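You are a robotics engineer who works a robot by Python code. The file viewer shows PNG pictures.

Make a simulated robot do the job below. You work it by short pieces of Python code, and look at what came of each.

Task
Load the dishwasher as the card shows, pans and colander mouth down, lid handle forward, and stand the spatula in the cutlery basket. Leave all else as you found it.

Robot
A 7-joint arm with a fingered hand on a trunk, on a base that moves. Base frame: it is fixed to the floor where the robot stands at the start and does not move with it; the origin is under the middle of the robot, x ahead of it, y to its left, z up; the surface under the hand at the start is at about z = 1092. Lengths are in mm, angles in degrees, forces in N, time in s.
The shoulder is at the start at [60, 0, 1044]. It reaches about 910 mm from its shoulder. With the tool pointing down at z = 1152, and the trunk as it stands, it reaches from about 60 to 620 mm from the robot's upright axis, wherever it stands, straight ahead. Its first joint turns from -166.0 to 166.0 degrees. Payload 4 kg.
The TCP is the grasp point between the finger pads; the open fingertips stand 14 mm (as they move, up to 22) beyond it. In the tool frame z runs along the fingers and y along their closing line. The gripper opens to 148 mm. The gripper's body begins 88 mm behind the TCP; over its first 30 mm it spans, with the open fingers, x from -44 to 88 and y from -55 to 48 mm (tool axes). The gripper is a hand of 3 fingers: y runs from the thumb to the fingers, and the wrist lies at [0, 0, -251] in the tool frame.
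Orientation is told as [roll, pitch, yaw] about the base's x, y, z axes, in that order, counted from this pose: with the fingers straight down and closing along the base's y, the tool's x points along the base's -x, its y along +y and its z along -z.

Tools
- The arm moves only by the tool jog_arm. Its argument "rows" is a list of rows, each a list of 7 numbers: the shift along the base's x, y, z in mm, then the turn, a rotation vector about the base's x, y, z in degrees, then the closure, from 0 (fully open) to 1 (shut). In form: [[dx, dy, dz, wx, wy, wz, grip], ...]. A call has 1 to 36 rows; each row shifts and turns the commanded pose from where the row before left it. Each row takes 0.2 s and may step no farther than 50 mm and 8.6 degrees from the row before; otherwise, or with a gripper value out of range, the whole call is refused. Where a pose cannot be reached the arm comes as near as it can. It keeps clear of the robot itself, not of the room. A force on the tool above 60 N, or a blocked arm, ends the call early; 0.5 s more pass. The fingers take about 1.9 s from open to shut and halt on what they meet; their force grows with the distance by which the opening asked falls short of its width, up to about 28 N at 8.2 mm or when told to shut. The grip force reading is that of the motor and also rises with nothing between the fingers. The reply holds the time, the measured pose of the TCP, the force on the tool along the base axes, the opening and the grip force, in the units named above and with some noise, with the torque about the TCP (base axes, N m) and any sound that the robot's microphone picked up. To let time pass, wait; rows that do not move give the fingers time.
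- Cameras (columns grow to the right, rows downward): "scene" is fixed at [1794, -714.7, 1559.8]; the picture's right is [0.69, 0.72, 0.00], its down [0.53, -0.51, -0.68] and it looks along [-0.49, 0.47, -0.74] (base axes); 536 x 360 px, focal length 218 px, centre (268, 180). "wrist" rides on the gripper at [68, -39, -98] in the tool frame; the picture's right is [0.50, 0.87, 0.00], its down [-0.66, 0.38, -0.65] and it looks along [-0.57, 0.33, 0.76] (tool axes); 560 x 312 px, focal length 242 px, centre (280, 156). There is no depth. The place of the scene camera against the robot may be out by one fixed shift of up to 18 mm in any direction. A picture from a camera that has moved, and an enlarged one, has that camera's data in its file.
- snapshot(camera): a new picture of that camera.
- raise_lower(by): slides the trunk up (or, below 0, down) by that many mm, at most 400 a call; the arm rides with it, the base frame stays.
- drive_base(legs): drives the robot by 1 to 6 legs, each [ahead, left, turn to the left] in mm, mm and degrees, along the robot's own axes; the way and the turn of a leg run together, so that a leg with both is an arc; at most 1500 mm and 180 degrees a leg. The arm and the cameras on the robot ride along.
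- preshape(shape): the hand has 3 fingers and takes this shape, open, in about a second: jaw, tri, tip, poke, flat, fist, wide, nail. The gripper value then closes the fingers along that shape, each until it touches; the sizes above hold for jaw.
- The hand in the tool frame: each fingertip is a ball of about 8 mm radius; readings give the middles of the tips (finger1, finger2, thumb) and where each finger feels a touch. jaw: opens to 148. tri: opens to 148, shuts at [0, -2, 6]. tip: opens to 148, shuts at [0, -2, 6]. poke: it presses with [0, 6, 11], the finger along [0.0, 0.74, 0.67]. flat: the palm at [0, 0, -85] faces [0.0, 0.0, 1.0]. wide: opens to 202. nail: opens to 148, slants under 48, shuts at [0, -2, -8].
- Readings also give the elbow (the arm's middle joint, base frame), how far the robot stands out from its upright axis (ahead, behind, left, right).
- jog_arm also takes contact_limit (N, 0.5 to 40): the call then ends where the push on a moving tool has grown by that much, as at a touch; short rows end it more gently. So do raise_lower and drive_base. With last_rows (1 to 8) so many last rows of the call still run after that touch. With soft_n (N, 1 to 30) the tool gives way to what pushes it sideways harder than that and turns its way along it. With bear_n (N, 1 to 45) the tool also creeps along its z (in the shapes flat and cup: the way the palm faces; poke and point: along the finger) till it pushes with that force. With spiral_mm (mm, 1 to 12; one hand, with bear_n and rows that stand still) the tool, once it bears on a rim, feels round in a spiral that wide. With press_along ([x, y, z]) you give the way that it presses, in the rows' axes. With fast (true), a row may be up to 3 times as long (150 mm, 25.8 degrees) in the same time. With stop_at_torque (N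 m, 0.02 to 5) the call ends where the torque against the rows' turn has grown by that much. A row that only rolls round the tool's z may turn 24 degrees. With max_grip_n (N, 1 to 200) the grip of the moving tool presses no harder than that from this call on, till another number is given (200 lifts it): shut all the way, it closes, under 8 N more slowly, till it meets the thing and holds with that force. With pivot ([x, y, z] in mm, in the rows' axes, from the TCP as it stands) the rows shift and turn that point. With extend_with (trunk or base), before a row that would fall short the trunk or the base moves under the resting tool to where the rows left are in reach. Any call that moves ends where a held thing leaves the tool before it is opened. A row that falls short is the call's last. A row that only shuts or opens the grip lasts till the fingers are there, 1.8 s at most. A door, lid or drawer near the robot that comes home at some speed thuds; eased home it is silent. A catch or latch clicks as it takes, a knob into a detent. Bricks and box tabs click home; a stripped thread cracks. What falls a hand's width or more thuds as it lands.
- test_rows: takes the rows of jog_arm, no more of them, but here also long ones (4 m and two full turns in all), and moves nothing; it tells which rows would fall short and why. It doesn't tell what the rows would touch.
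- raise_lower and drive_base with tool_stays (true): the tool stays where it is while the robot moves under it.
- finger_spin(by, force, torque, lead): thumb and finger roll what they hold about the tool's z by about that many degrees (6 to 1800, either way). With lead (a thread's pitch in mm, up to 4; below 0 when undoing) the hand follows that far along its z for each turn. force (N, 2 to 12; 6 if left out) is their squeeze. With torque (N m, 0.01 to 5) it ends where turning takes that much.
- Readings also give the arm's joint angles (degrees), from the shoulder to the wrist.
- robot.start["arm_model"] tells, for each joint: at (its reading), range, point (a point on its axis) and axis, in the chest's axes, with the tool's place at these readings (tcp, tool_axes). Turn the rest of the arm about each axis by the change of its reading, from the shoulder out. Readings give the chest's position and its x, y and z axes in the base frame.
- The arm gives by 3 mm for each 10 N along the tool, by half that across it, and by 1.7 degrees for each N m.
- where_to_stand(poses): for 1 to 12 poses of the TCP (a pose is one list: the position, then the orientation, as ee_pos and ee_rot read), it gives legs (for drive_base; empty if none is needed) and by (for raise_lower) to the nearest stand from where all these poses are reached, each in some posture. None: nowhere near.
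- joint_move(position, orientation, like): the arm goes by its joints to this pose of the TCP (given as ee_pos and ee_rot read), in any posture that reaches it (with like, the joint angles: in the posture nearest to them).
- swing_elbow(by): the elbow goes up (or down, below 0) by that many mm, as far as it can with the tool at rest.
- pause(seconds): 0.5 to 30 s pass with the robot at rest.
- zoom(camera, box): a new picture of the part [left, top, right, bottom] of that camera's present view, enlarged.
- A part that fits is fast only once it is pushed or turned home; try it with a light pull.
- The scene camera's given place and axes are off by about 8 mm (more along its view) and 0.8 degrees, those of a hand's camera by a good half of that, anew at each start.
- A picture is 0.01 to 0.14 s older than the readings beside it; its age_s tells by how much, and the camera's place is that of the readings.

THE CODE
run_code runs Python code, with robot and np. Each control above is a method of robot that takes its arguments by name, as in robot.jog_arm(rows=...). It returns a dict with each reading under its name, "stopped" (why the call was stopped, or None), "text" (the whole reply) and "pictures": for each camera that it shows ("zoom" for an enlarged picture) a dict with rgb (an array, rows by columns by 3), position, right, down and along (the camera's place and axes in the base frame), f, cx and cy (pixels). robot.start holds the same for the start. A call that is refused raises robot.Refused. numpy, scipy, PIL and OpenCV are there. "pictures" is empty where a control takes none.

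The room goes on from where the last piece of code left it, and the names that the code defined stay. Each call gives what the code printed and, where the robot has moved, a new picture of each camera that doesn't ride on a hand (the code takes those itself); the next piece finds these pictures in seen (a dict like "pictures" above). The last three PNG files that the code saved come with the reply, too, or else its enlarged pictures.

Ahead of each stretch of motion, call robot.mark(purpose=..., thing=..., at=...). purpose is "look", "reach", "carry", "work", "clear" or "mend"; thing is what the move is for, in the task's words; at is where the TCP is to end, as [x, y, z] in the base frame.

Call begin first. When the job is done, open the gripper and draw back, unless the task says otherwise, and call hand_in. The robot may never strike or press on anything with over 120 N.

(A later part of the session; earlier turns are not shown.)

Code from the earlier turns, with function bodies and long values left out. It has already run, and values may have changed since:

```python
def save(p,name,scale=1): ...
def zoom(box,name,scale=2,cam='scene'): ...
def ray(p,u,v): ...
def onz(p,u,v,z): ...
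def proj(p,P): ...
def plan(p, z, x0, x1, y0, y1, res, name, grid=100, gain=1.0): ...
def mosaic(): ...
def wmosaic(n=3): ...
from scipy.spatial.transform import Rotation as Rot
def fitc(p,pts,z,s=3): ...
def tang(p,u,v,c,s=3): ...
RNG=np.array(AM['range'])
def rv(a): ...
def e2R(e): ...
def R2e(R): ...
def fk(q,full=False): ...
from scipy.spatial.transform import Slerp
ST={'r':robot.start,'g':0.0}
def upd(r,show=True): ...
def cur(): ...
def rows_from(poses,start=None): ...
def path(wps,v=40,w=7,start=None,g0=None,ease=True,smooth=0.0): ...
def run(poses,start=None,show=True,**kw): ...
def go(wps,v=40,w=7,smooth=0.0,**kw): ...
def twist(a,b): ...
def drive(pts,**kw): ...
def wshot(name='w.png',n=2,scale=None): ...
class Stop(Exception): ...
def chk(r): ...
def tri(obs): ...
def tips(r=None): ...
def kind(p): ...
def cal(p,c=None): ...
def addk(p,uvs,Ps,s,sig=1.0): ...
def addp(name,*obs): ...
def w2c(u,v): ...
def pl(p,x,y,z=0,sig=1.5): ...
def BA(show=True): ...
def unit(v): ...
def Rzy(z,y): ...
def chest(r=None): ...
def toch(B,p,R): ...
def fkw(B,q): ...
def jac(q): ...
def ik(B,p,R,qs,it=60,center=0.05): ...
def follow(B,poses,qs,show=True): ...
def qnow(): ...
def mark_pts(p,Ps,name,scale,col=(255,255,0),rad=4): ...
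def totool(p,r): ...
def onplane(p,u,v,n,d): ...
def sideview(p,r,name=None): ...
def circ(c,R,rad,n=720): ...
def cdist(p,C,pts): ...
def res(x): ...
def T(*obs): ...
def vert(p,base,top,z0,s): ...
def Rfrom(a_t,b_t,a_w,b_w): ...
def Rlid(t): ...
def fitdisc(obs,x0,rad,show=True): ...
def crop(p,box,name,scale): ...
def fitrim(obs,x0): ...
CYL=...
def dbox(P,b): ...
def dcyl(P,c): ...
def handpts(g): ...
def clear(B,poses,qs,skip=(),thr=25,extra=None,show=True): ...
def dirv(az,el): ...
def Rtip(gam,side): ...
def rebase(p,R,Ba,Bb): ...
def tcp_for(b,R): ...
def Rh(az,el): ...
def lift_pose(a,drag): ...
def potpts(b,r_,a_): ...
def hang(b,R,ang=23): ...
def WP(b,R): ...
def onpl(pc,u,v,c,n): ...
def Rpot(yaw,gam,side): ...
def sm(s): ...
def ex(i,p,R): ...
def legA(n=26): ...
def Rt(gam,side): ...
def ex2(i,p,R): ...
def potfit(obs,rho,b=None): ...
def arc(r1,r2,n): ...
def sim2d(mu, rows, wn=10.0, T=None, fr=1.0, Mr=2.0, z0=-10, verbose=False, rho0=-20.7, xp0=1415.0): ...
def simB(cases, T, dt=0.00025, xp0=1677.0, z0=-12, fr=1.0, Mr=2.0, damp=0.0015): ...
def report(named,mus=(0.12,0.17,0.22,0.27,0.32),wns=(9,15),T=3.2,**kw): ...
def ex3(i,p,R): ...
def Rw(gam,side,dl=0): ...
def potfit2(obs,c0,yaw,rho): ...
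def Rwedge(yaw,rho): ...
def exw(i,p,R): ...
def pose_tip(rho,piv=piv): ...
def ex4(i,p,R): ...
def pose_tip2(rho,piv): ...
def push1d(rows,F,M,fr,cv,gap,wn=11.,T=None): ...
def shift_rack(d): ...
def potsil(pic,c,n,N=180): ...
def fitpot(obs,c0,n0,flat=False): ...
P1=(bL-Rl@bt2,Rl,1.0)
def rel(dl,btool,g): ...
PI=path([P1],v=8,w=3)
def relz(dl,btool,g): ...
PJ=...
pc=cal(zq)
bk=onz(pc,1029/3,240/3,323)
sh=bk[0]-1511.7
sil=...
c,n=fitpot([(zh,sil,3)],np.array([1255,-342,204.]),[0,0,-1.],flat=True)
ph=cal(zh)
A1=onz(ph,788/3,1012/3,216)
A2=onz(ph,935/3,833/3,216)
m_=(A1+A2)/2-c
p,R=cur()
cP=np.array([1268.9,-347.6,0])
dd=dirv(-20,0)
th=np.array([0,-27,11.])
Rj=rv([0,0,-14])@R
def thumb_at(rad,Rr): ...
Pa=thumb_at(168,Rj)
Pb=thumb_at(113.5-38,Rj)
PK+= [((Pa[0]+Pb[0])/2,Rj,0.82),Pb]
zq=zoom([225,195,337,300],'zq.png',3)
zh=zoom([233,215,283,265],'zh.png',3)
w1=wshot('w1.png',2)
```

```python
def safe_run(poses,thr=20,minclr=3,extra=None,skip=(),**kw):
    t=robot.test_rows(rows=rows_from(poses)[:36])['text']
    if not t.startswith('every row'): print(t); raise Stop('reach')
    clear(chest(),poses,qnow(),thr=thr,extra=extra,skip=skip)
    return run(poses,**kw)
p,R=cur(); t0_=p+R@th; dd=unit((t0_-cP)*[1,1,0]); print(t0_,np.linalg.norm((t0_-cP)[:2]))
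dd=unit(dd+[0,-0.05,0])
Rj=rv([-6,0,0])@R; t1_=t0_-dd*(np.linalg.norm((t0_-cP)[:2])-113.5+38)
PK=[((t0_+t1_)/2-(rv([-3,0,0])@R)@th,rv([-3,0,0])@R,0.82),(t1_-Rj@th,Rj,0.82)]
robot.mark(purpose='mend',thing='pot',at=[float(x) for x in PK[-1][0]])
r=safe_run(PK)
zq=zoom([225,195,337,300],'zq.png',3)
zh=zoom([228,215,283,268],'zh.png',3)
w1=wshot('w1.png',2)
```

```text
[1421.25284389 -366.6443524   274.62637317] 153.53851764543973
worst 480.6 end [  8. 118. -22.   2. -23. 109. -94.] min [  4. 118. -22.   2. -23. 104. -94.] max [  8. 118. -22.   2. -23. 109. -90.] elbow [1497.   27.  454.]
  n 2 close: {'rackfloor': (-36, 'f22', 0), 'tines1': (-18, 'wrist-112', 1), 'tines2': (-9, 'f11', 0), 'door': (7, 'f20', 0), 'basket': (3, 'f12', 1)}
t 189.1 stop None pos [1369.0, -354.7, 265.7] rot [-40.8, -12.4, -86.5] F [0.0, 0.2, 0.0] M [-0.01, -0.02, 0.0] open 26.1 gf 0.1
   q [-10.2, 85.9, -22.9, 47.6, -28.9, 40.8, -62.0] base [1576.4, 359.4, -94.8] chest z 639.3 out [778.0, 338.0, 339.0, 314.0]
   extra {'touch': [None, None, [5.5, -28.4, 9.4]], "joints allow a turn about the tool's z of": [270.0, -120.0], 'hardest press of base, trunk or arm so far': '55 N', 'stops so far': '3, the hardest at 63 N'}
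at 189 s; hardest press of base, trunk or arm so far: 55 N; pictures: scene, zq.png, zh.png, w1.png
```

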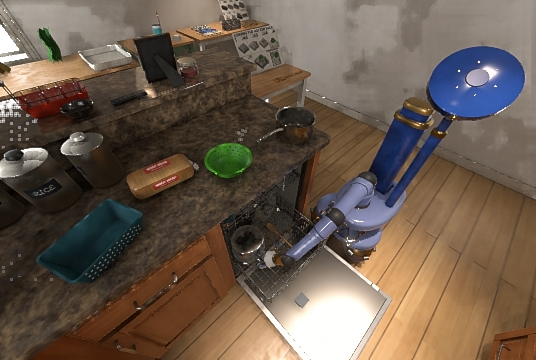

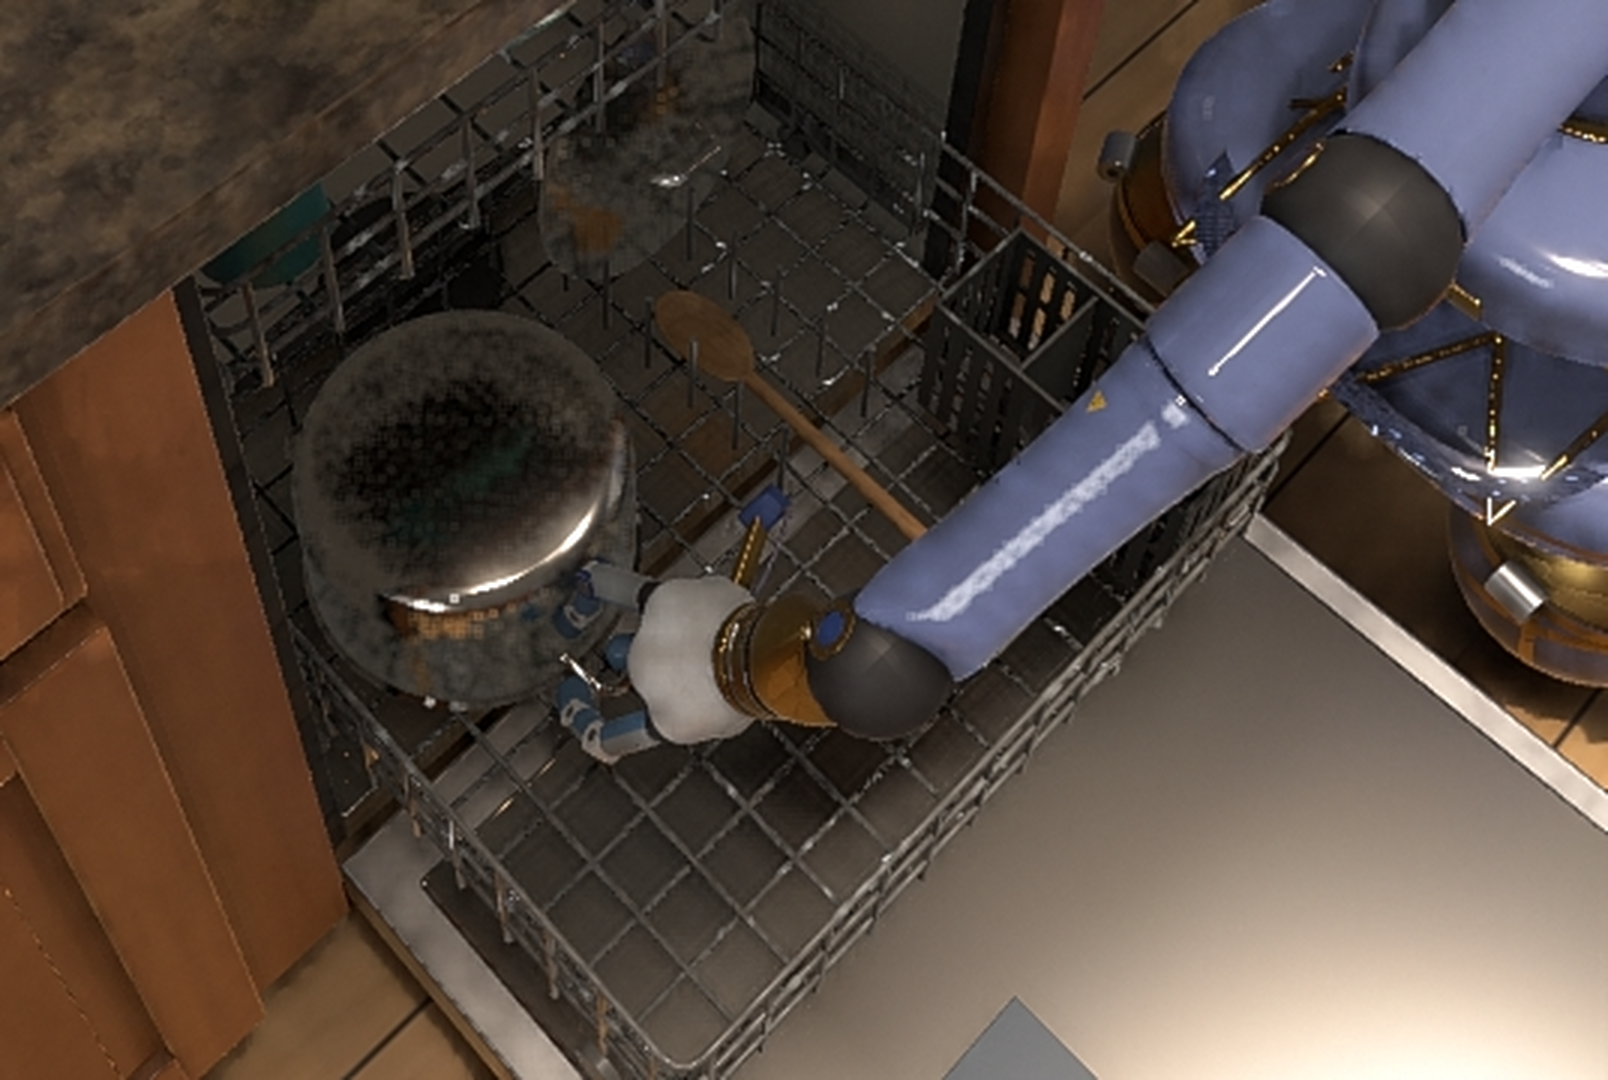

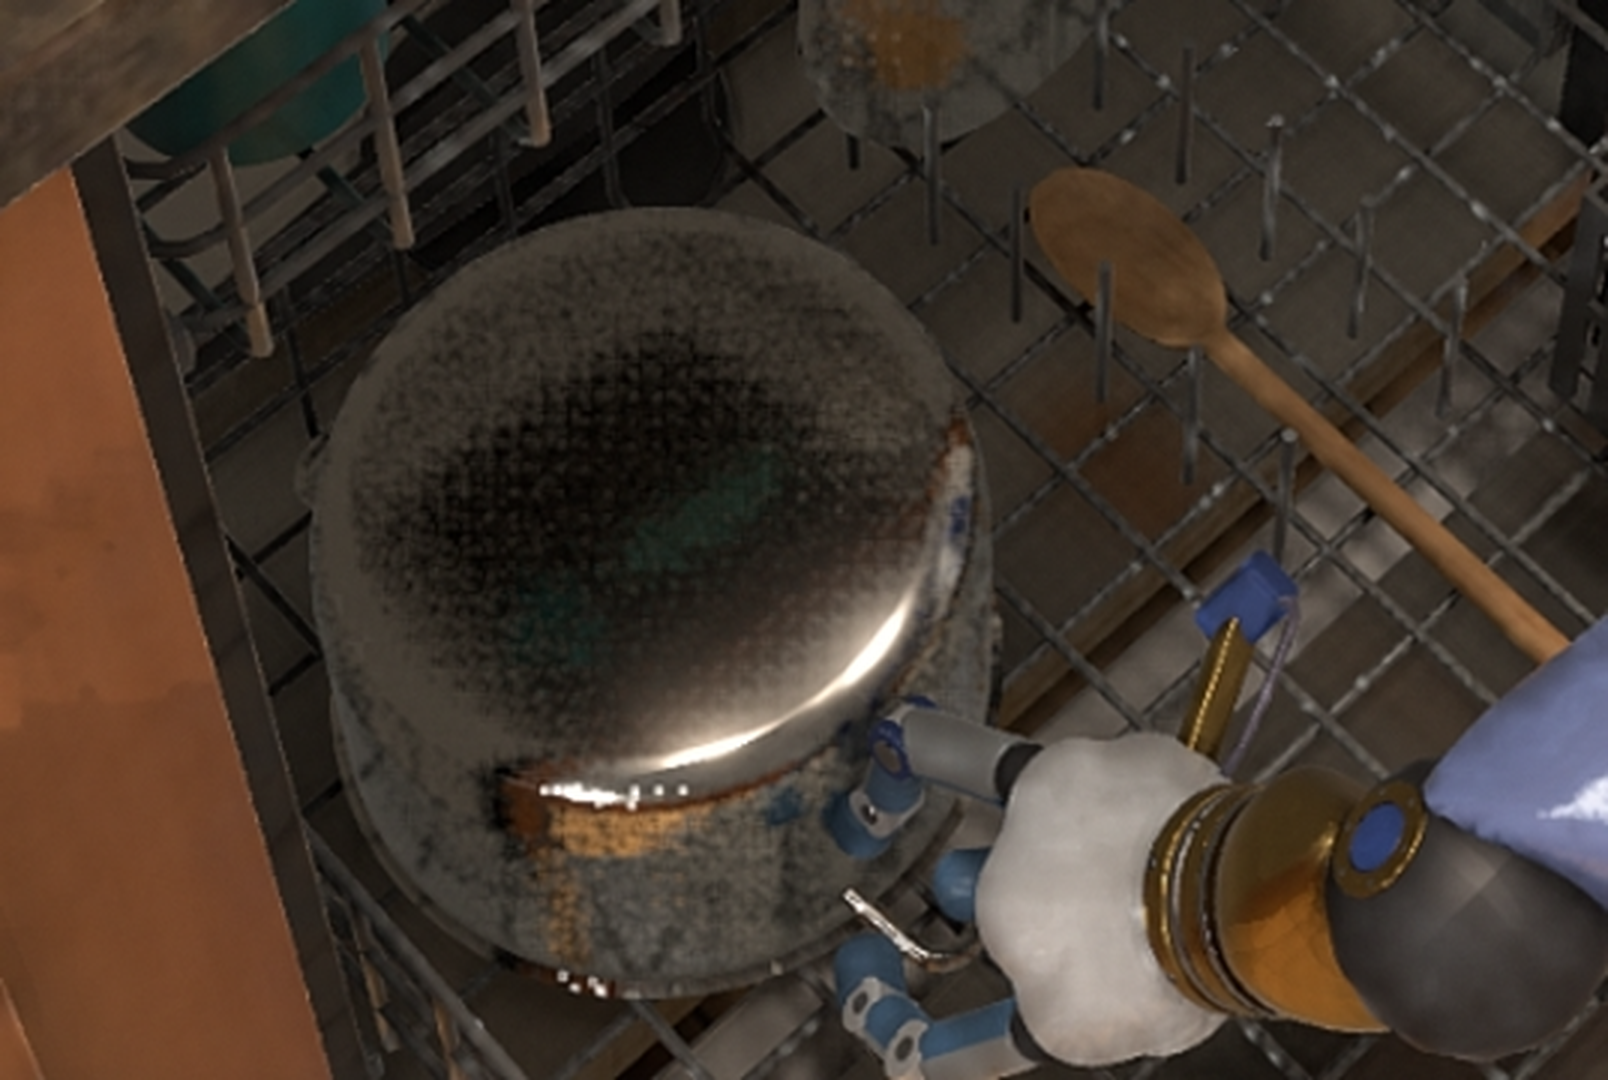

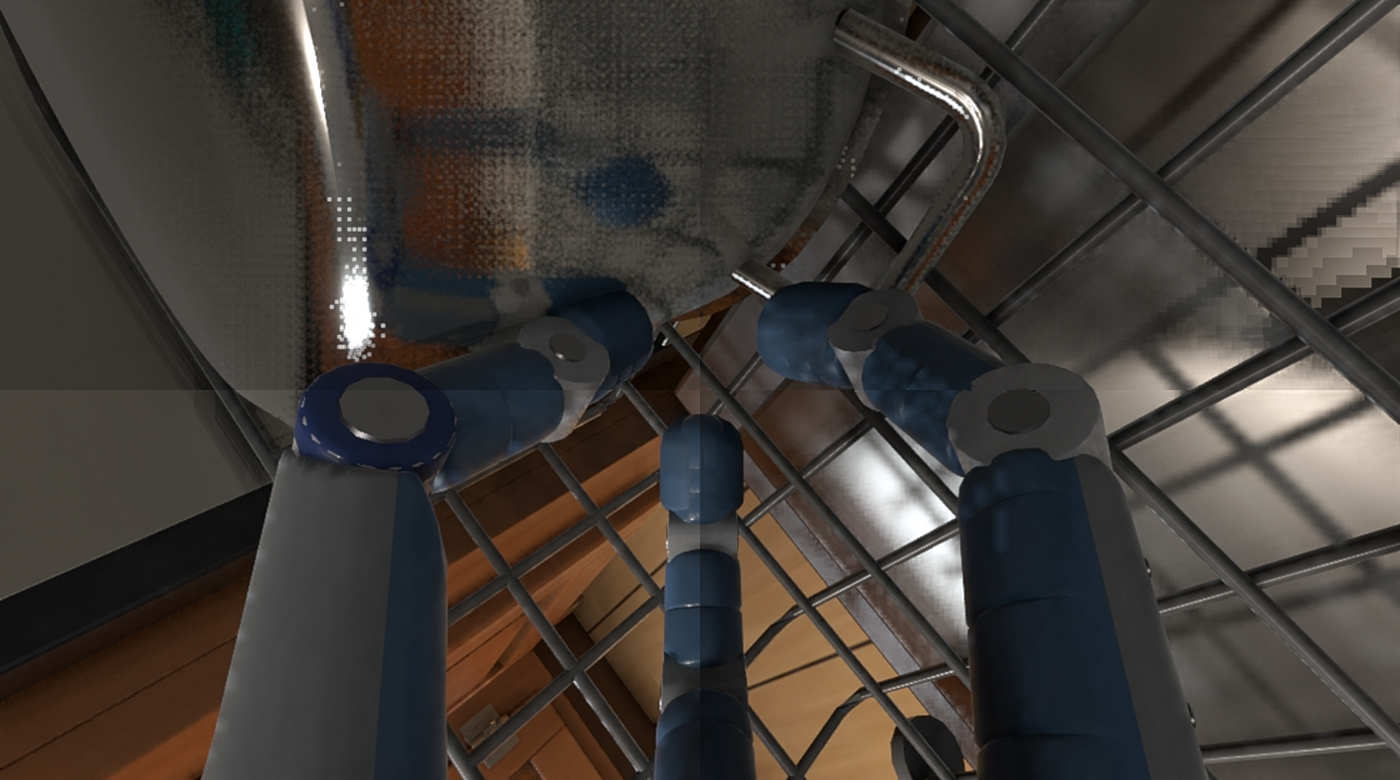

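```python
pc=cal(zq)
bk=onz(pc,1020/3,230/3,323); sh=bk[0]-1511.7; print(bk.round(1),'rack shift',sh)
sil=[(310,540),(325,440),(370,350),(450,275),(550,225),(660,206),(770,220),(870,275),(940,350),(978,440),(1001,640),(332,720),(355,810),(420,900),(520,968),(640,998),(760,985)]
c,n=fitpot([(zh,sil,3)],np.array([1245,-342,204.]),[0,0,-1.],flat=True)
c2,n=fitpot([(zh,sil,3)],np.array([1245,-342,212.]),[0,0,-1.],flat=True)
sw=1400/w1['rgb'].shape[1]
A1,_=T((zh,848,892,3),(w1,735,275,sw)); print(A1,_)
A2=onz(cal(w1),840/sw,28/sw,A1[2]); print(A2.round(1))
m_=(A1+A2)/2; dv=unit((A2-A1)*[1,1,0]); nn=np.array([dv[1],-dv[0],0]); cc=m_-nn*np.sqrt(104**2-(np.linalg.norm(A2-A1)/2)**2); print('centre from handle',cc.round(1),'yaw',np.degrees(np.arctan2(nn[1],nn[0])).round(1),'rack frame',cc[0]-sh,c[0]-sh)
```

```text
[1370.5   22.6  323. ] rack shift -141.21061658554004
c [1243.7 -344.3  204. ] n [ 0.  0. -1.] rms 1.6
c [1247.8 -346.4  212. ] n [ 0.  0. -1.] rms 2.33
[1344.  -356.7  225.1] [0.3, 0.3]
[1333.7 -295.9  225.1]
centre from handle [1240.9 -343.   225.1] yaw 9.6 rack frame 1382.1212856550958 1384.9083382584536
at 189 s; hardest press of base, trunk or arm so far: 55 N; pictures: none, as the robot has not moved
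```

```python
POT=np.array([1383.,-344.])
shift_rack(sh); CYL['pot']=(POT[0]+sh,POT[1],105,204,329)
Rr=Rw(28,10,0); H,N=handpts(0.82); W_=H[:,:3]@Rr.T+np.array([0,-285,275.])
# x of TCP at first touch with a wall whose inner face is x=0, top 318
xs=np.arange(-120,0,0.5); dmin=[(dbox(W_+[x,0,0],(0,8,-500,50,195,318))-H[:,3]).min() for x in xs]; xt=xs[np.argmax(np.array(dmin)<0)]; print('touch offset',xt,N[(dbox(W_+[xt,0,0],(0,8,-500,50,195,318))-H[:,3]).argmin()])
x1=1713+sh+xt; x2=1713+xt
PL=path([(np.array([1410,-345,272.]),None,0.82),(np.array([x1-12,-285,275.]),Rr,0.82)],v=34,smooth=1,ease=False)
x=x1-12
for d in (20,20,22,22,20,17,13): x+=d; PL.append((np.array([x,-285,275.]),Rr,0.82))
print(x,x2)
robot.mark(purpose='work',thing='rack',at=[float(x2),-285,275])
r=safe_run(PL,skip=('rackF',))
r=run(path([(np.array([x2+18,-285,275.]),Rr,0.82)],v=5,ease=False),contact_limit=5)
zq=zoom([238,205,350,310],'zq.png',3)
```

```text
touch offset -58.0 f22
1635.78938341446 1655.0
worst 0.0 end [-29.  72. -10.  68. -29.  45. -50.] min [-29.  69. -23.  53. -30.  33. -59.] max [-14.  83. -10.  77. -29.  45. -50.] elbow [1700.   -5.  711.]
  n 12 close: {'pot': (15, 'thumb0', 0)}
t 192.6 stop None pos [1637.2, -284.1, 275.7] rot [-28.5, -8.7, -85.1] F [-0.5, -0.4, -0.1] M [-0.01, 0.01, 0.02] open 26.8 gf 0.1
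   q [-31.0, 72.0, -13.5, 68.0, -24.7, 44.0, -52.4] base [1576.3, 359.4, -94.8] chest z 639.3 out [684.0, 338.0, 340.0, 314.0]
   extra {"joints allow a turn about the tool's z of": [270.0, -140.0], 'hardest press of base, trunk or arm so far': '55 N', 'stops so far': '3, the hardest at 63 N'}
t 194.4 stop stopped in row 6: the force on the tool changed by as much as was asked; the commanded pose now lies on the row's line, as far along as the tool got pos [1657.8, -284.1, 274.2] rot [-28.1, -8.8, -85.3] F [-3.2, 0.0, 0.9] M [-0.06, -0.18, -0.05] open 26.4 gf 0.0
   q [-32.1, 72.9, -12.7, 65.5, -24.1, 46.0, -51.5] base [1576.4, 359.4, -94.7] chest z 639.3 out [683.0, 338.0, 339.0, 314.0]
   extra {'touch': [None, [-39.5, 32.0, -62.0], None], "joints allow a turn about the tool's z of": [260.0, -140.0], 'hardest press of base, trunk or arm so far': '55 N', 'stops so far': '3, the hardest at 63 N', 'stopped in row 6': "the force on the tool changed by as much as was asked; the commanded pose now lies on the row's line, as far along as the tool got"}
at 194 s; hardest press of base, trunk or arm so far: 55 N; pictures: scene, zq.png
```

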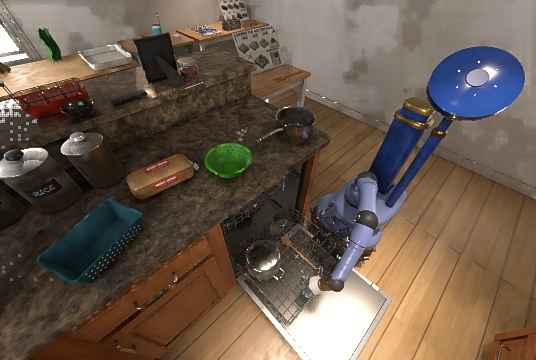

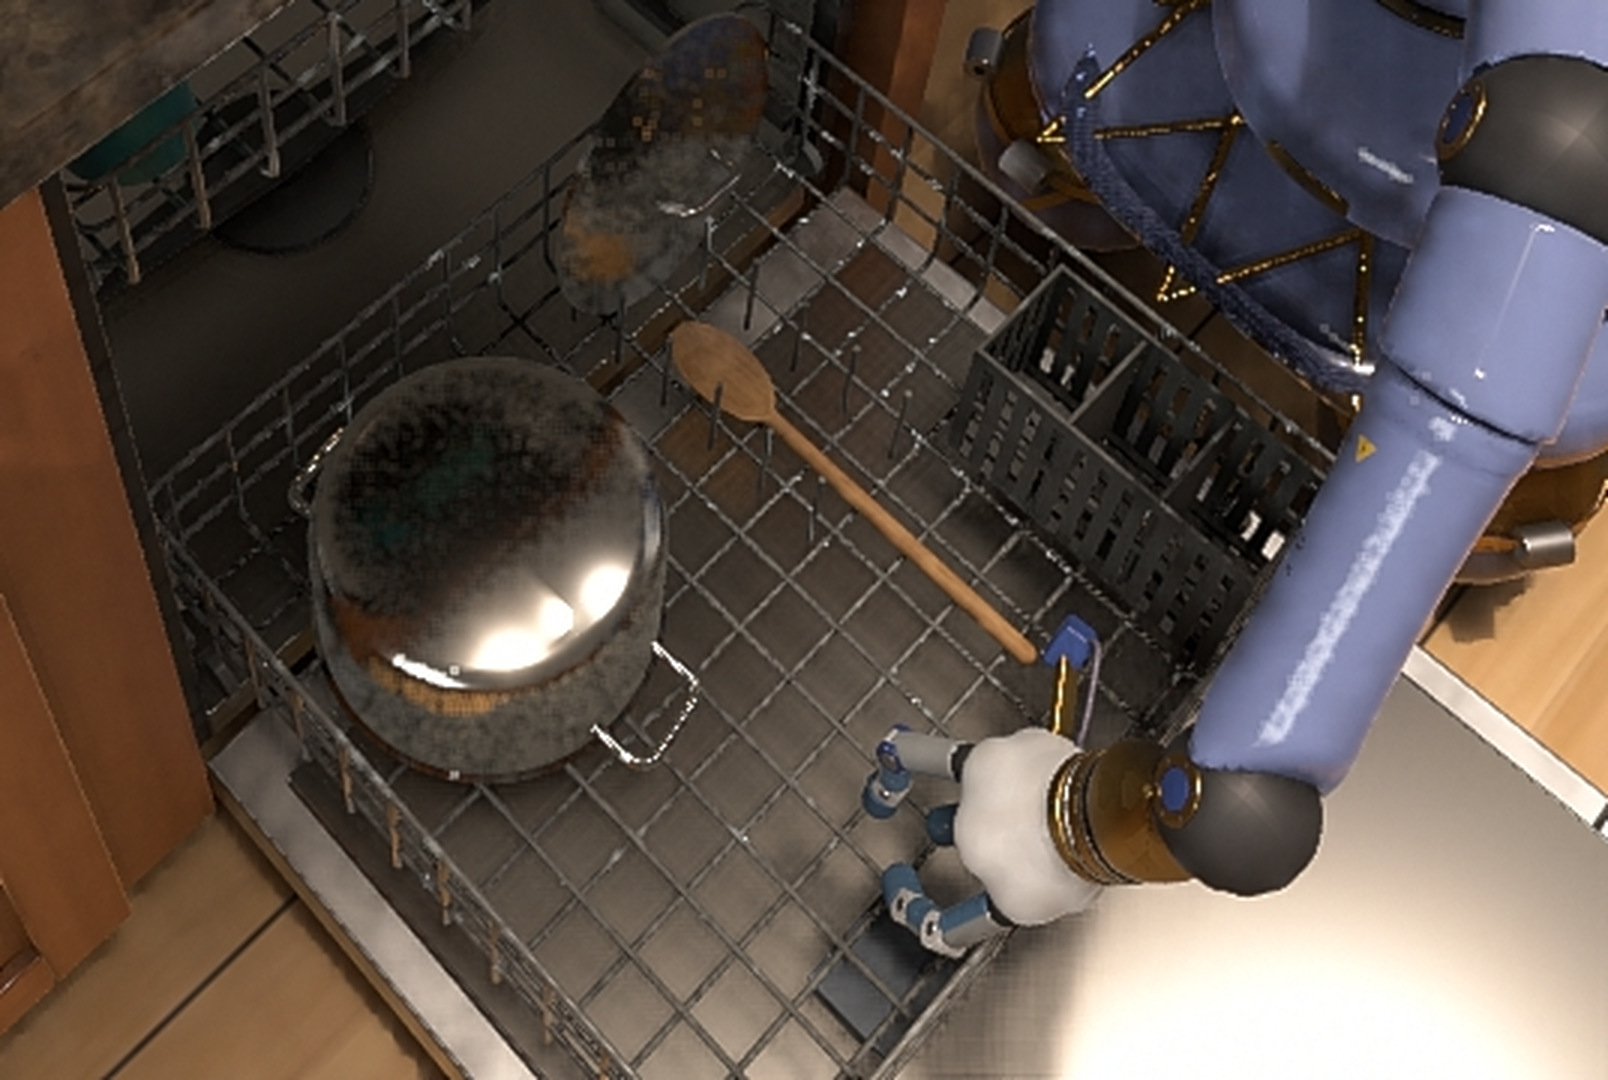

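```python
shift_rack(0); CYL['pot']=(POT[0],POT[1],105,204,329)
zc=zoom([200,138,258,182],'zc.png',3)
zs=zoom([250,100,322,150],'zs.png',3)
zk=zoom([252,122,288,148],'zk.png',2)
```

```text
at 194 s; hardest press of base, trunk or arm so far: 55 N; pictures: zc.png, zs.png, zk.png
```

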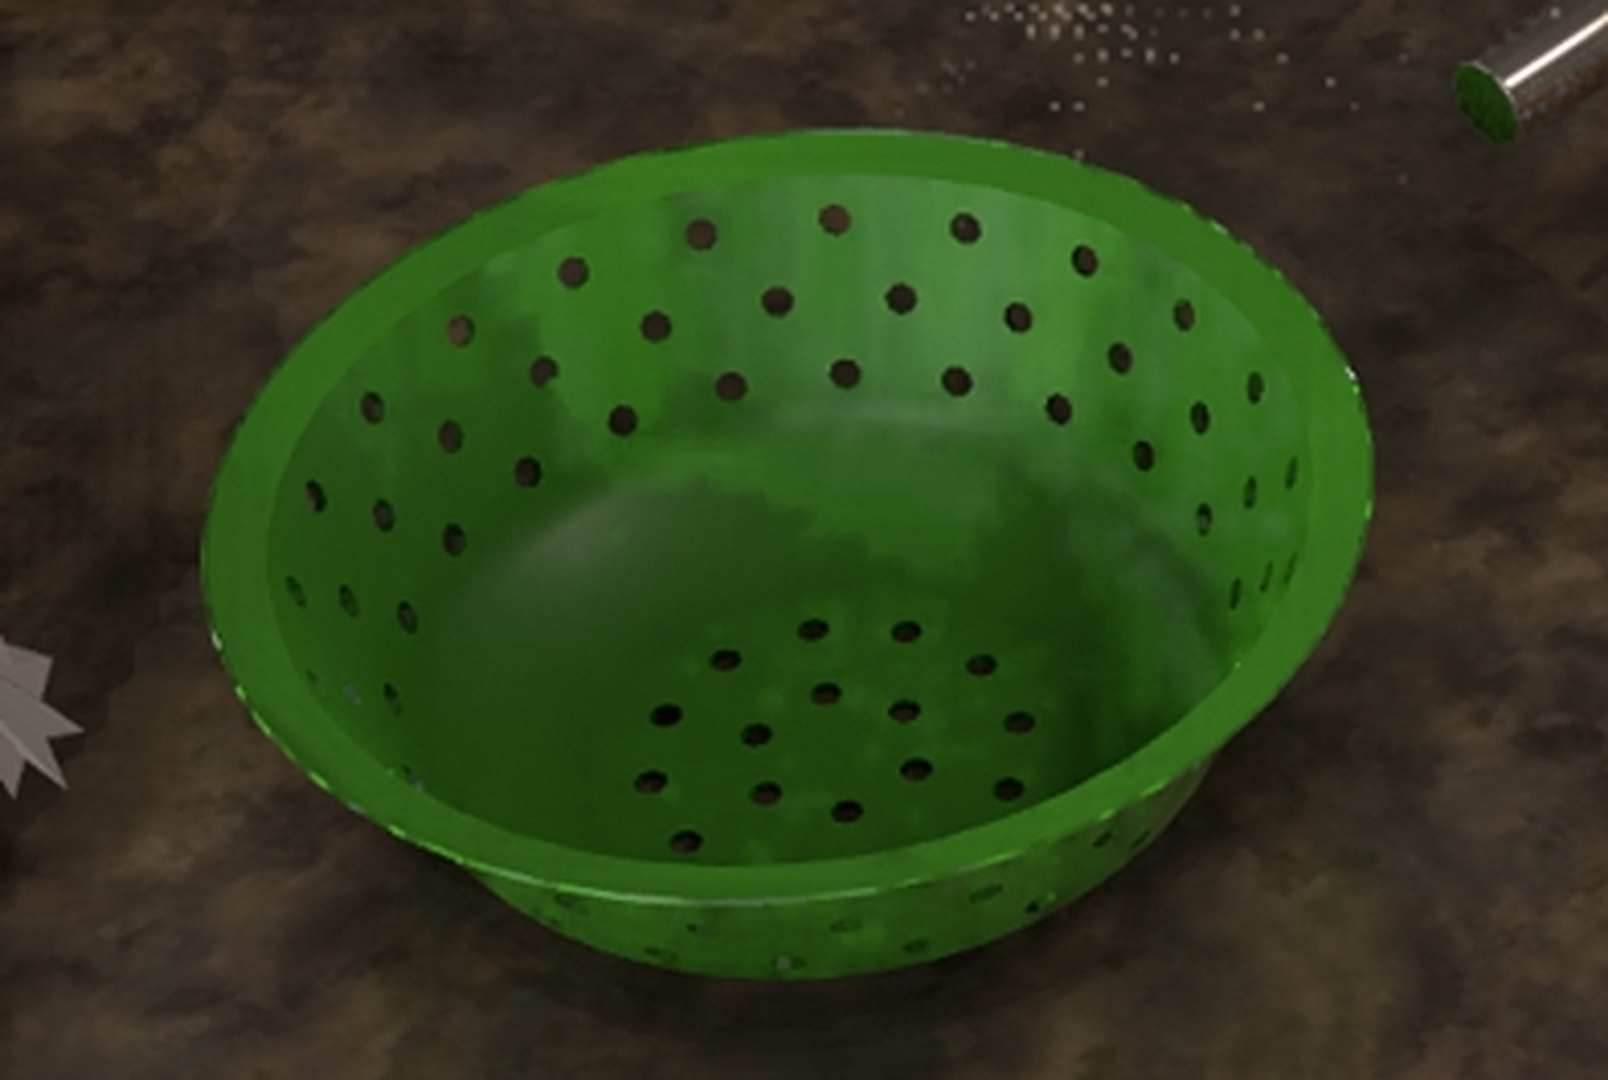

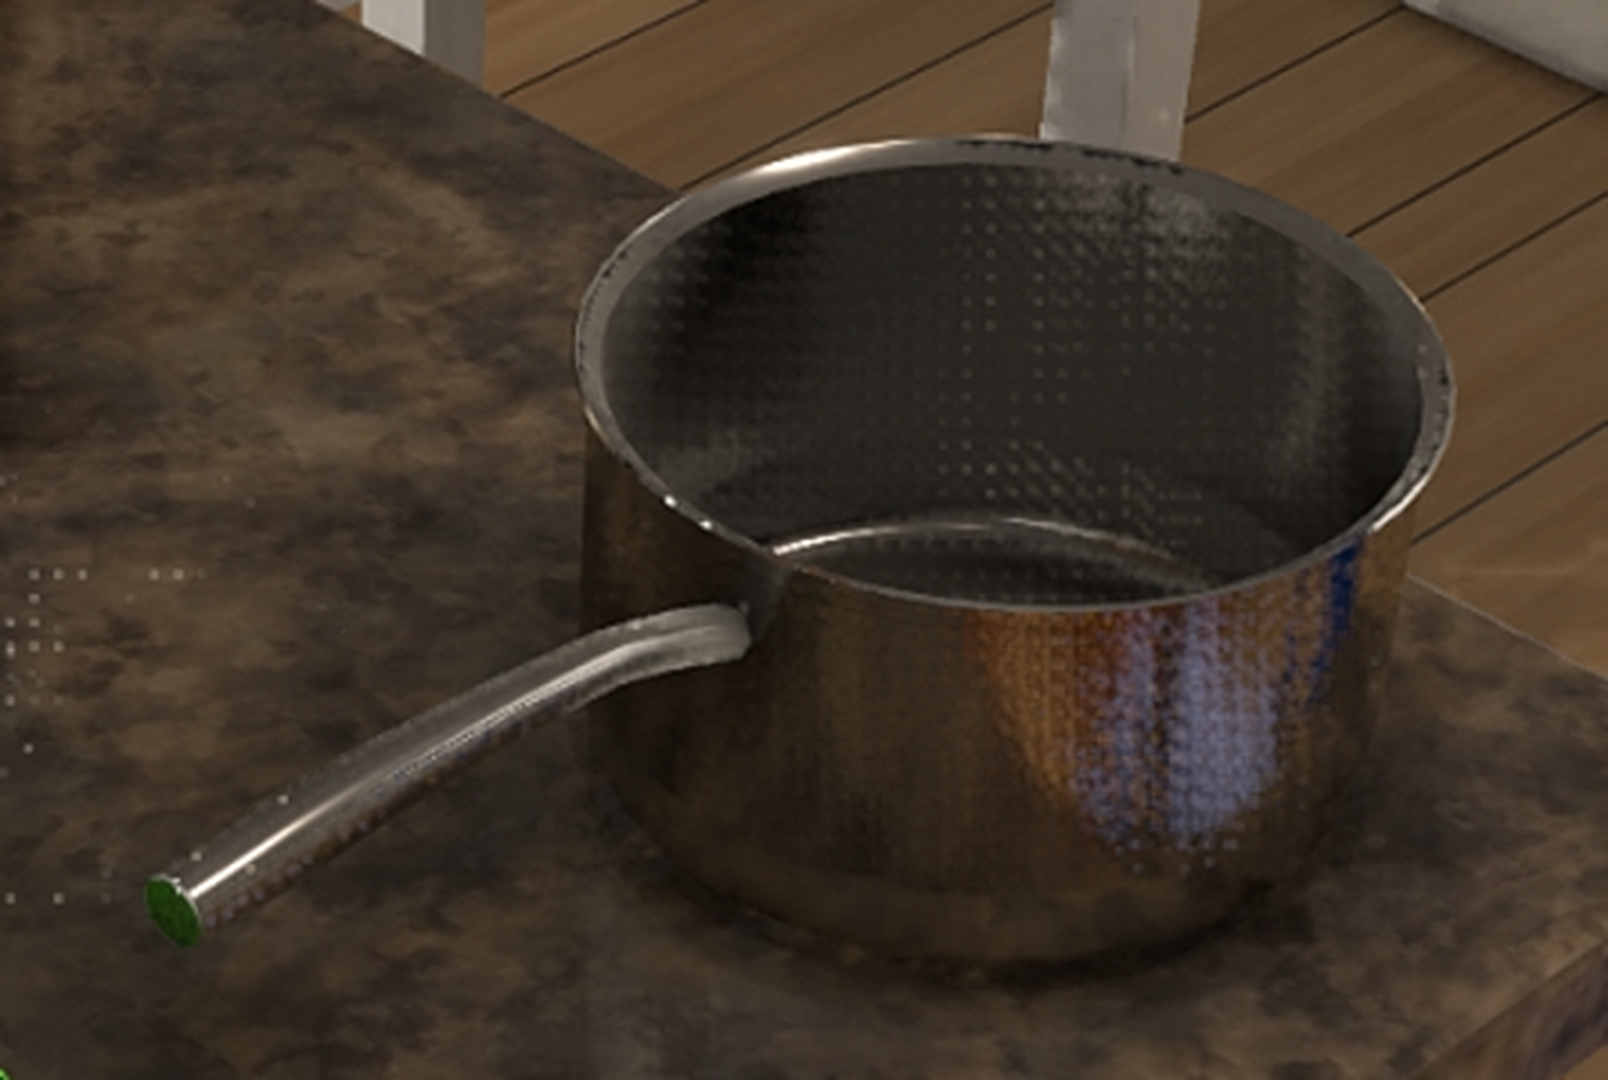

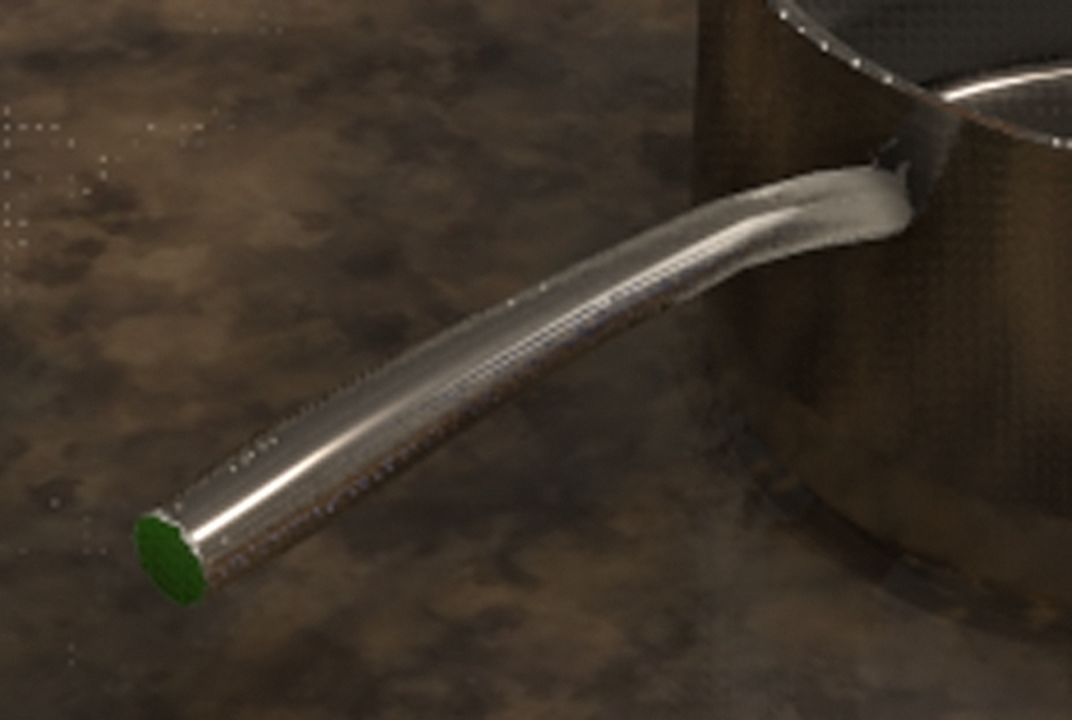

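```python
pc=cal(zc)
outer=[(200,560),(240,400),(350,280),(480,205),(640,152),(850,127),(1050,148),(1200,210),(1320,320),(1374,460),(1350,590),(1270,715),(1130,815),(950,880),(720,908),(500,878),(340,795),(235,690)]
inner=[(268,560),(300,430),(420,305),(660,197),(860,173),(1050,200),(1200,280),(1305,430),(1290,590),(1230,672),(1060,795),(880,850),(720,866),(540,835),(400,765),(300,660)]
print(fitc(pc,outer,975),fitc(pc,inner,975))
rings=[[(315,497),(372,407),(460,331),(573,272),(701,234),(834,219),(965,228),(1085,261),(1184,315),(1255,388),(1291,472),(295,590)],
[(348,600),(383,515),(450,436),(543,371),(656,327),(778,301),(901,298),(1018,317),(1120,358),(1200,418),(1249,492),(1267,575)],
[(407,617),(454,539),(527,471),(622,421),(731,387),(845,374),(957,381),(1059,410),(1143,455),(1203,519),(1235,593)],
[(813,630),(906,631),(982,665),(1019,722),(1009,789),(725,660),(666,715),(651,782),(686,841)]]
c0_,d0,_=fitc(pc,outer,975)
for rg in rings:
    best=min(((np.linalg.norm(fitc(pc,rg,z)[0]-c0_),z) for z in np.arange(905,975,0.5)))
    print(best[1],best[0].round(1),fitc(pc,rg,best[1]))
```

```text
(array([1202.2, -362.6]), np.float64(193.5), np.float64(0.81)) (array([1204.2, -363.3]), np.float64(170.3), np.float64(0.56))
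965.5 0.2 (array([1202. , -362.5]), np.float64(164.7), np.float64(0.05))
952.5 0.1 (array([1202.1, -362.5]), np.float64(153.6), np.float64(0.14))
939.5 0.1 (array([1202.1, -362.6]), np.float64(142.5), np.float64(0.14))
914.5 0.2 (array([1202.4, -362.6]), np.float64(63.9), np.float64(0.06))
at 194 s; hardest press of base, trunk or arm so far: 55 N; pictures: none, as the robot has not moved
```

```python
COL=np.array([1202.2,-362.6,974.]); CYL['col']=(COL[0],COL[1],97,914,976)
def Rside(az,el,roll=0): return Rzy(-dirv(az,el),[0,0,-1])@rv([0,0,roll])   # thumb on top at roll 0
azc=31
Rc=Rside(azc,8); fl=np.array([0,-4.8,11.])     # flange point between tips (tool)
def colgrasp(back,COL=COL): return COL+[0,0,-1]+89*dirv(azc,0)+back*dirv(azc,8)-Rc@fl
p,R=cur()
PM=path([(p+np.array([-14,0,14]),None,0.82),(np.array([1635,-280,420.]),Rw(35,14,0),0.8),(np.array([1490,-245,880.]),Rside(azc,16),0.8),(np.array([1440,-240,985.]),Rside(azc,10),0.8),(colgrasp(55),Rc,0.8)],v=46,smooth=1.5)
Q=clear(chest(),PM,qnow(),thr=40)
PN=path([(colgrasp(0),Rc,0.8)],v=15,start=PM[-1][:2],g0=0.8); Qg=clear(chest(),PN,Q[-1],thr=40,skip=('col',))
def colpts(p,R,sag=0):
    # colander points from tool pose; sag: rotation about tool x (deg), far side toward +y_t
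    an=np.linspace(0,2*np.pi,24,endpoint=False); ring=np.c_[np.cos(an),0*an,np.sin(an)]
    P=np.r_[ring*97+[0,0,92],ring*62+[0,61,92],ring*74+[0,36,92]]
    return p+(fl+P@rv([-(sag-8),0,0]).T)@R.T
for sgn in (1,-1):
    g0p=PN[-1][0]
    W=[(g0p+[3,0,45],Rc,1),(np.array([1450,-305,1020.]),Rc,1),(np.array([1590,-280,1000.]),Rside(azc+2,5,sgn*25),1),(np.array([1600,-260,760.]),Rside(36,5,sgn*100),1),(np.array([1540,-270,520.]),Rside(38,5,sgn*170),1),(np.array([1465,-280,440.]),Rside(38,5,sgn*180),1),(np.array([1463,-282,352.]),Rside(38,5,sgn*180),1)]
    PO=path(W,v=40,w=8,start=PN[-1][:2],g0=1,smooth=1.5)
    Qo=clear(chest(),PO,Qg[-1],thr=30,skip=('col',),extra=lambda i,p,R: colpts(p,R,10*np.cos(np.radians(0))*(-R[2,1])))
print(RNG)
```

```text
worst 0.0 end [ -28.   21.  -39.   68.  -61.   48. -105.] min [ -49.   14.  -40.   68.  -69.   46. -105.] max [-28.  70. -13.  88. -25.  67. -52.] elbow [1609.  158.  945.]
  n 20 close: {'rackF': (9, 'f22', 0), 'counter': (31, 'f12', 19)}
worst 0.0 end [ -16.   26.  -33.   59.  -56.   44. -109.] min [ -26.   21.  -38.   59.  -61.   44. -109.] max [ -16.   26.  -33.   67.  -56.   48. -105.] elbow [1586.  122.  927.]
  n 5 close: {'counter': (24, 'f12', 4)}
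worst 0.0 end [-68. 118. -72.  92.  -2.  18. 124.] min [ -72.   27.  -72.   47.  -70.   14. -117.] max [-13. 118. -27. 106.  -2.  74. 135.] elbow [1819.  138.  474.]
  n 33 close: {'counter': (-9, 'held', 0), 'bread': (19, 'held', 0), 'panh': (24, 'held', 1), 'pot': (-22, 'held', 31), 'basket': (27, 'fore', 32)}
worst 51.8 end [ -44.   85.  -35.   92.  -89.   50. -172.] min [ -57.   25.  -39.   47.  -90.   47. -172.] max [ -13.   85.  -27.  106.  -54.   76. -114.] elbow [1772.   26.  638.]
  n 33 close: {'counter': (-9, 'held', 0), 'bread': (19, 'held', 0), 'panh': (24, 'held', 1), 'pot': (-26, 'held', 31)}
[[-164.  164.]
 [ -84.  118.]
 [-147.  147.]
 [   2.  147.]
 [-164.  164.]
 [-115.  115.]
 [-172.  172.]]
at 194 s; hardest press of base, trunk or arm so far: 55 N; pictures: none, as the robot has not moved
```

```python
robot.mark(purpose='reach',thing='colander',at=[float(x) for x in PN[-1][0]])
r=safe_run(PM)
w1=wshot('w1.png',2)
zc2=zoom([200,130,290,200],'zc2.png',3)
```

```text
worst 0.0 end [ -28.   21.  -39.   68.  -61.   48. -105.] min [ -49.   14.  -40.   68.  -69.   46. -105.] max [-28.  70. -13.  88. -25.  67. -52.] elbow [1609.  158.  945.]
  n 20 close: {'rackF': (9, 'f22', 0)}
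t 198.9 stop None pos [1335.4, -280.5, 977.1] rot [-82.0, -0.1, -59.3] F [0.6, 0.6, -0.1] M [0.01, -0.01, -0.03] open 28.2 gf 0.1
   q [-27.2, 20.0, -37.0, 68.1, -62.6, 49.4, -104.3] base [1576.4, 359.4, -94.7] chest z 638.8 out [693.0, 338.0, 339.0, 314.0]
   extra {"joints allow a turn about the tool's z of": [340.0, -70.0], 'hardest press of base, trunk or arm so far': '55 N', 'stops so far': '3, the hardest at 63 N'}
at 199 s; hardest press of base, trunk or arm so far: 55 N; pictures: scene, w1.png, zc2.png
```

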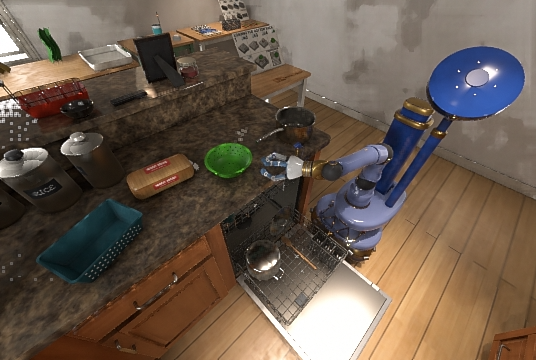

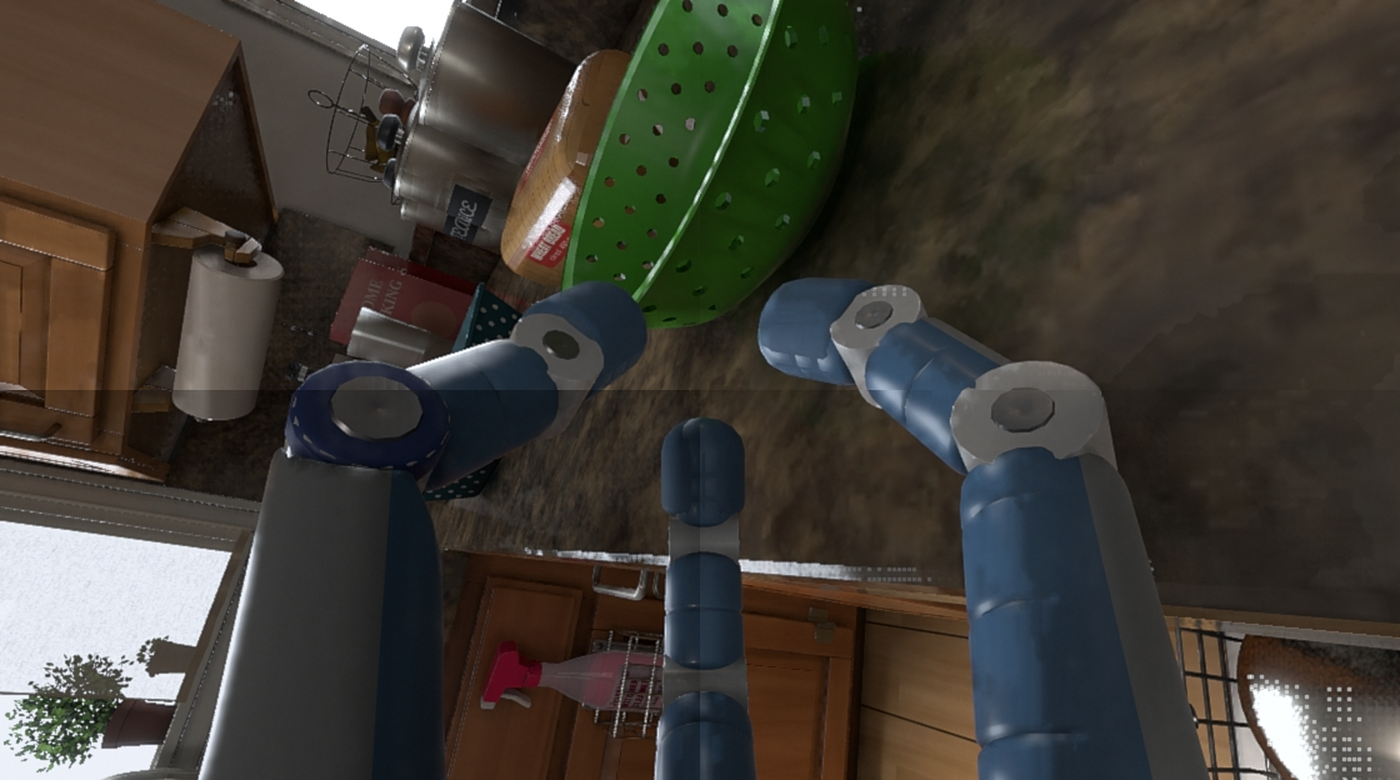

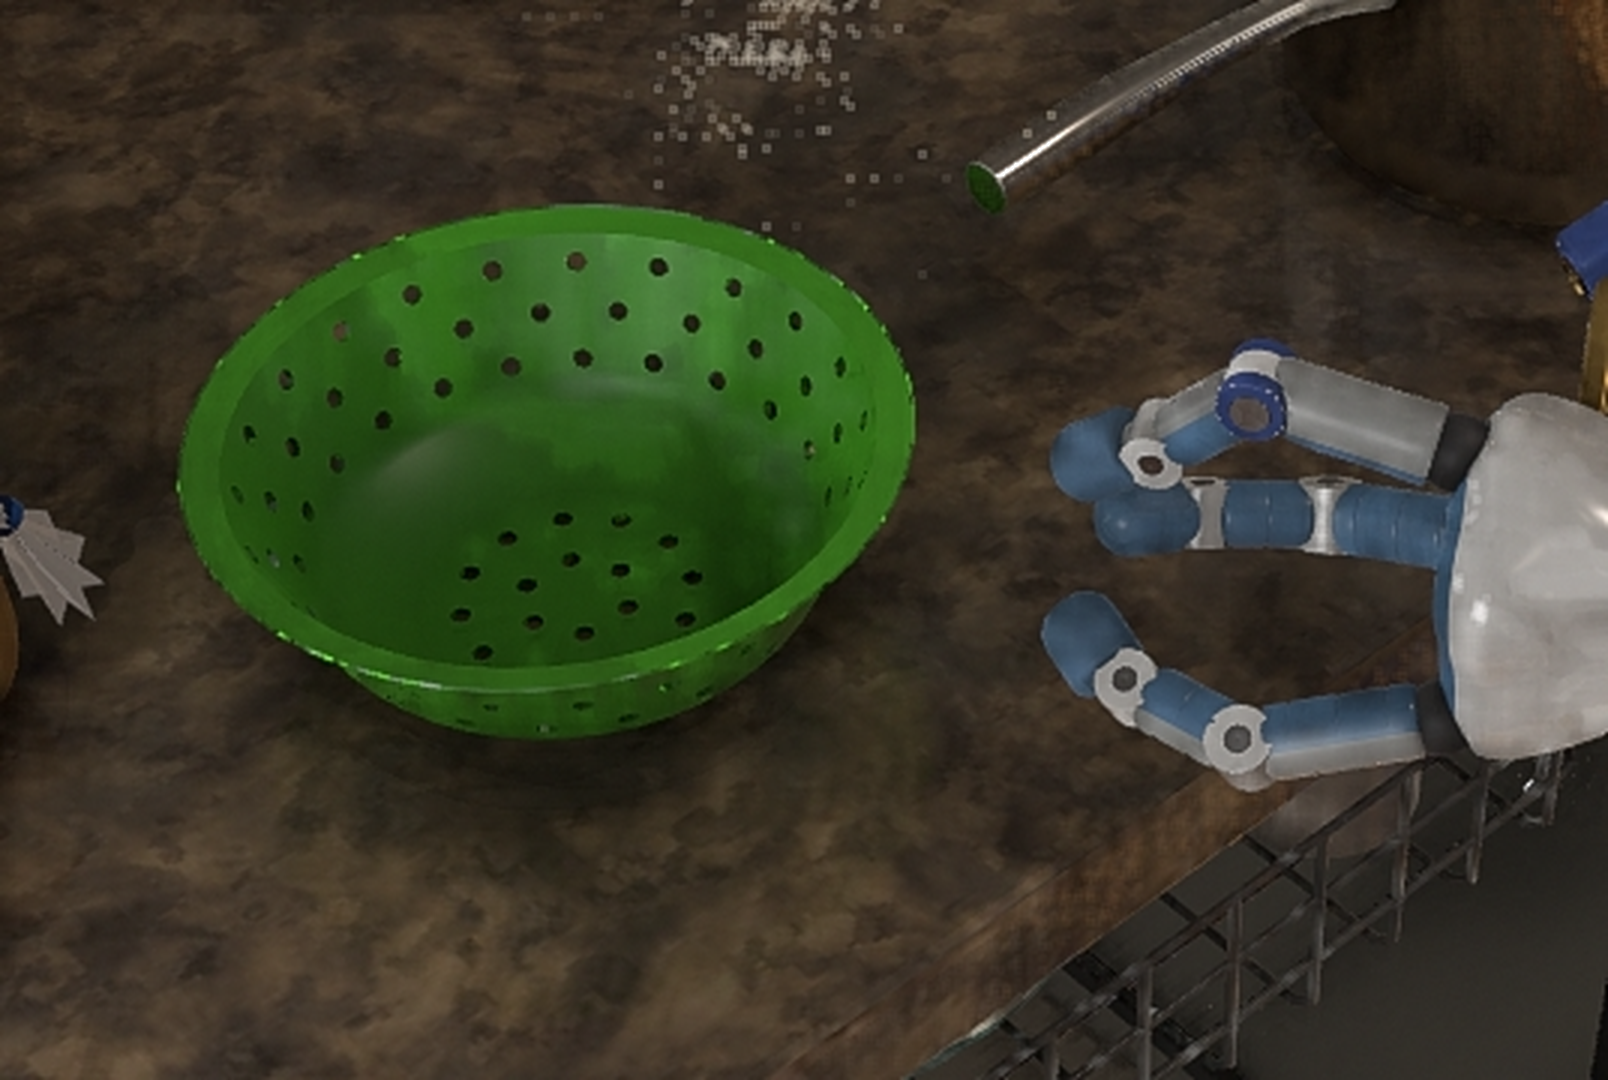

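```python
sw=1400/w1['rgb'].shape[1]
wr=[(772,5),(757,55),(735,115),(710,175),(685,228),(660,270),(640,298),(660,2),(630,65),(603,130),(580,200),(563,270)]
x=fitrim([(zc,outer,3,1),(w1,wr,sw,0.6)],[1202,-362,975,96.7])
p,R=cur(); H,N=handpts(0.8); W_=H[:,:3]@R.T+p
mark_pts(zc2,W_[:24],'a.png',3,rad=5)
mark_pts(w1,np.r_[W_[:24],circ(x[:3],np.eye(3),x[3],60)],'b.png',sw)
print(ST['r']['fingertips'])
print('thumb tip',T((zc2,1092,458,3),(w1,605,322,sw)),'f1',T((zc2,1130,520,3),(w1,800,330,sw)),'f2',T((zc2,1080,628,3),(w1,703,455,sw)))
print([ (R.T@(T(*o)[0]-p)).round(1) for o in ([(zc2,1092,458,3),(w1,605,322,sw)],[(zc2,1130,520,3),(w1,800,330,sw)],[(zc2,1080,628,3),(w1,703,455,sw)])])
```

```text
Traceback (most recent call last):
  File "code114", line 3, in <module>
    x=fitrim([(zc,outer,3,1),(w1,wr,sw,0.6)],[1202,-362,975,96.7])
  File "code50", line 5, in fitrim
    o=least_squares(res,np.array(x0,float),diff_step=2e-4,loss='soft_l1'); print(o.x.round(1),np.sqrt(np.mean(o.fun**2)).round(2)); return o.x
  File "code50", line 4, in res
    C=circ(x[:3],np.eye(3),x[3]); return np.concatenate([cdist(p,C,np.array(pts)/s)/sg for p,pts,s,sg in obs])
                                                         ~~~~~^^^^^^^^^^^^^^^^^^^^^
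  File "code28", line 8, in cdist
    d=np.linalg.norm(uv-t,axis=1); i=d.argmin(); j=min(i+1,len(uv)-1); k=max(i-1,0); e=uv[j]-uv[k]; e/=np.linalg.norm(e)+1e-9
                                     ~~~~~~~~^^
ValueError: attempt to get argmin of an empty sequence
at 199 s; hardest press of base, trunk or arm so far: 55 N; pictures: none, as the robot has not moved
```

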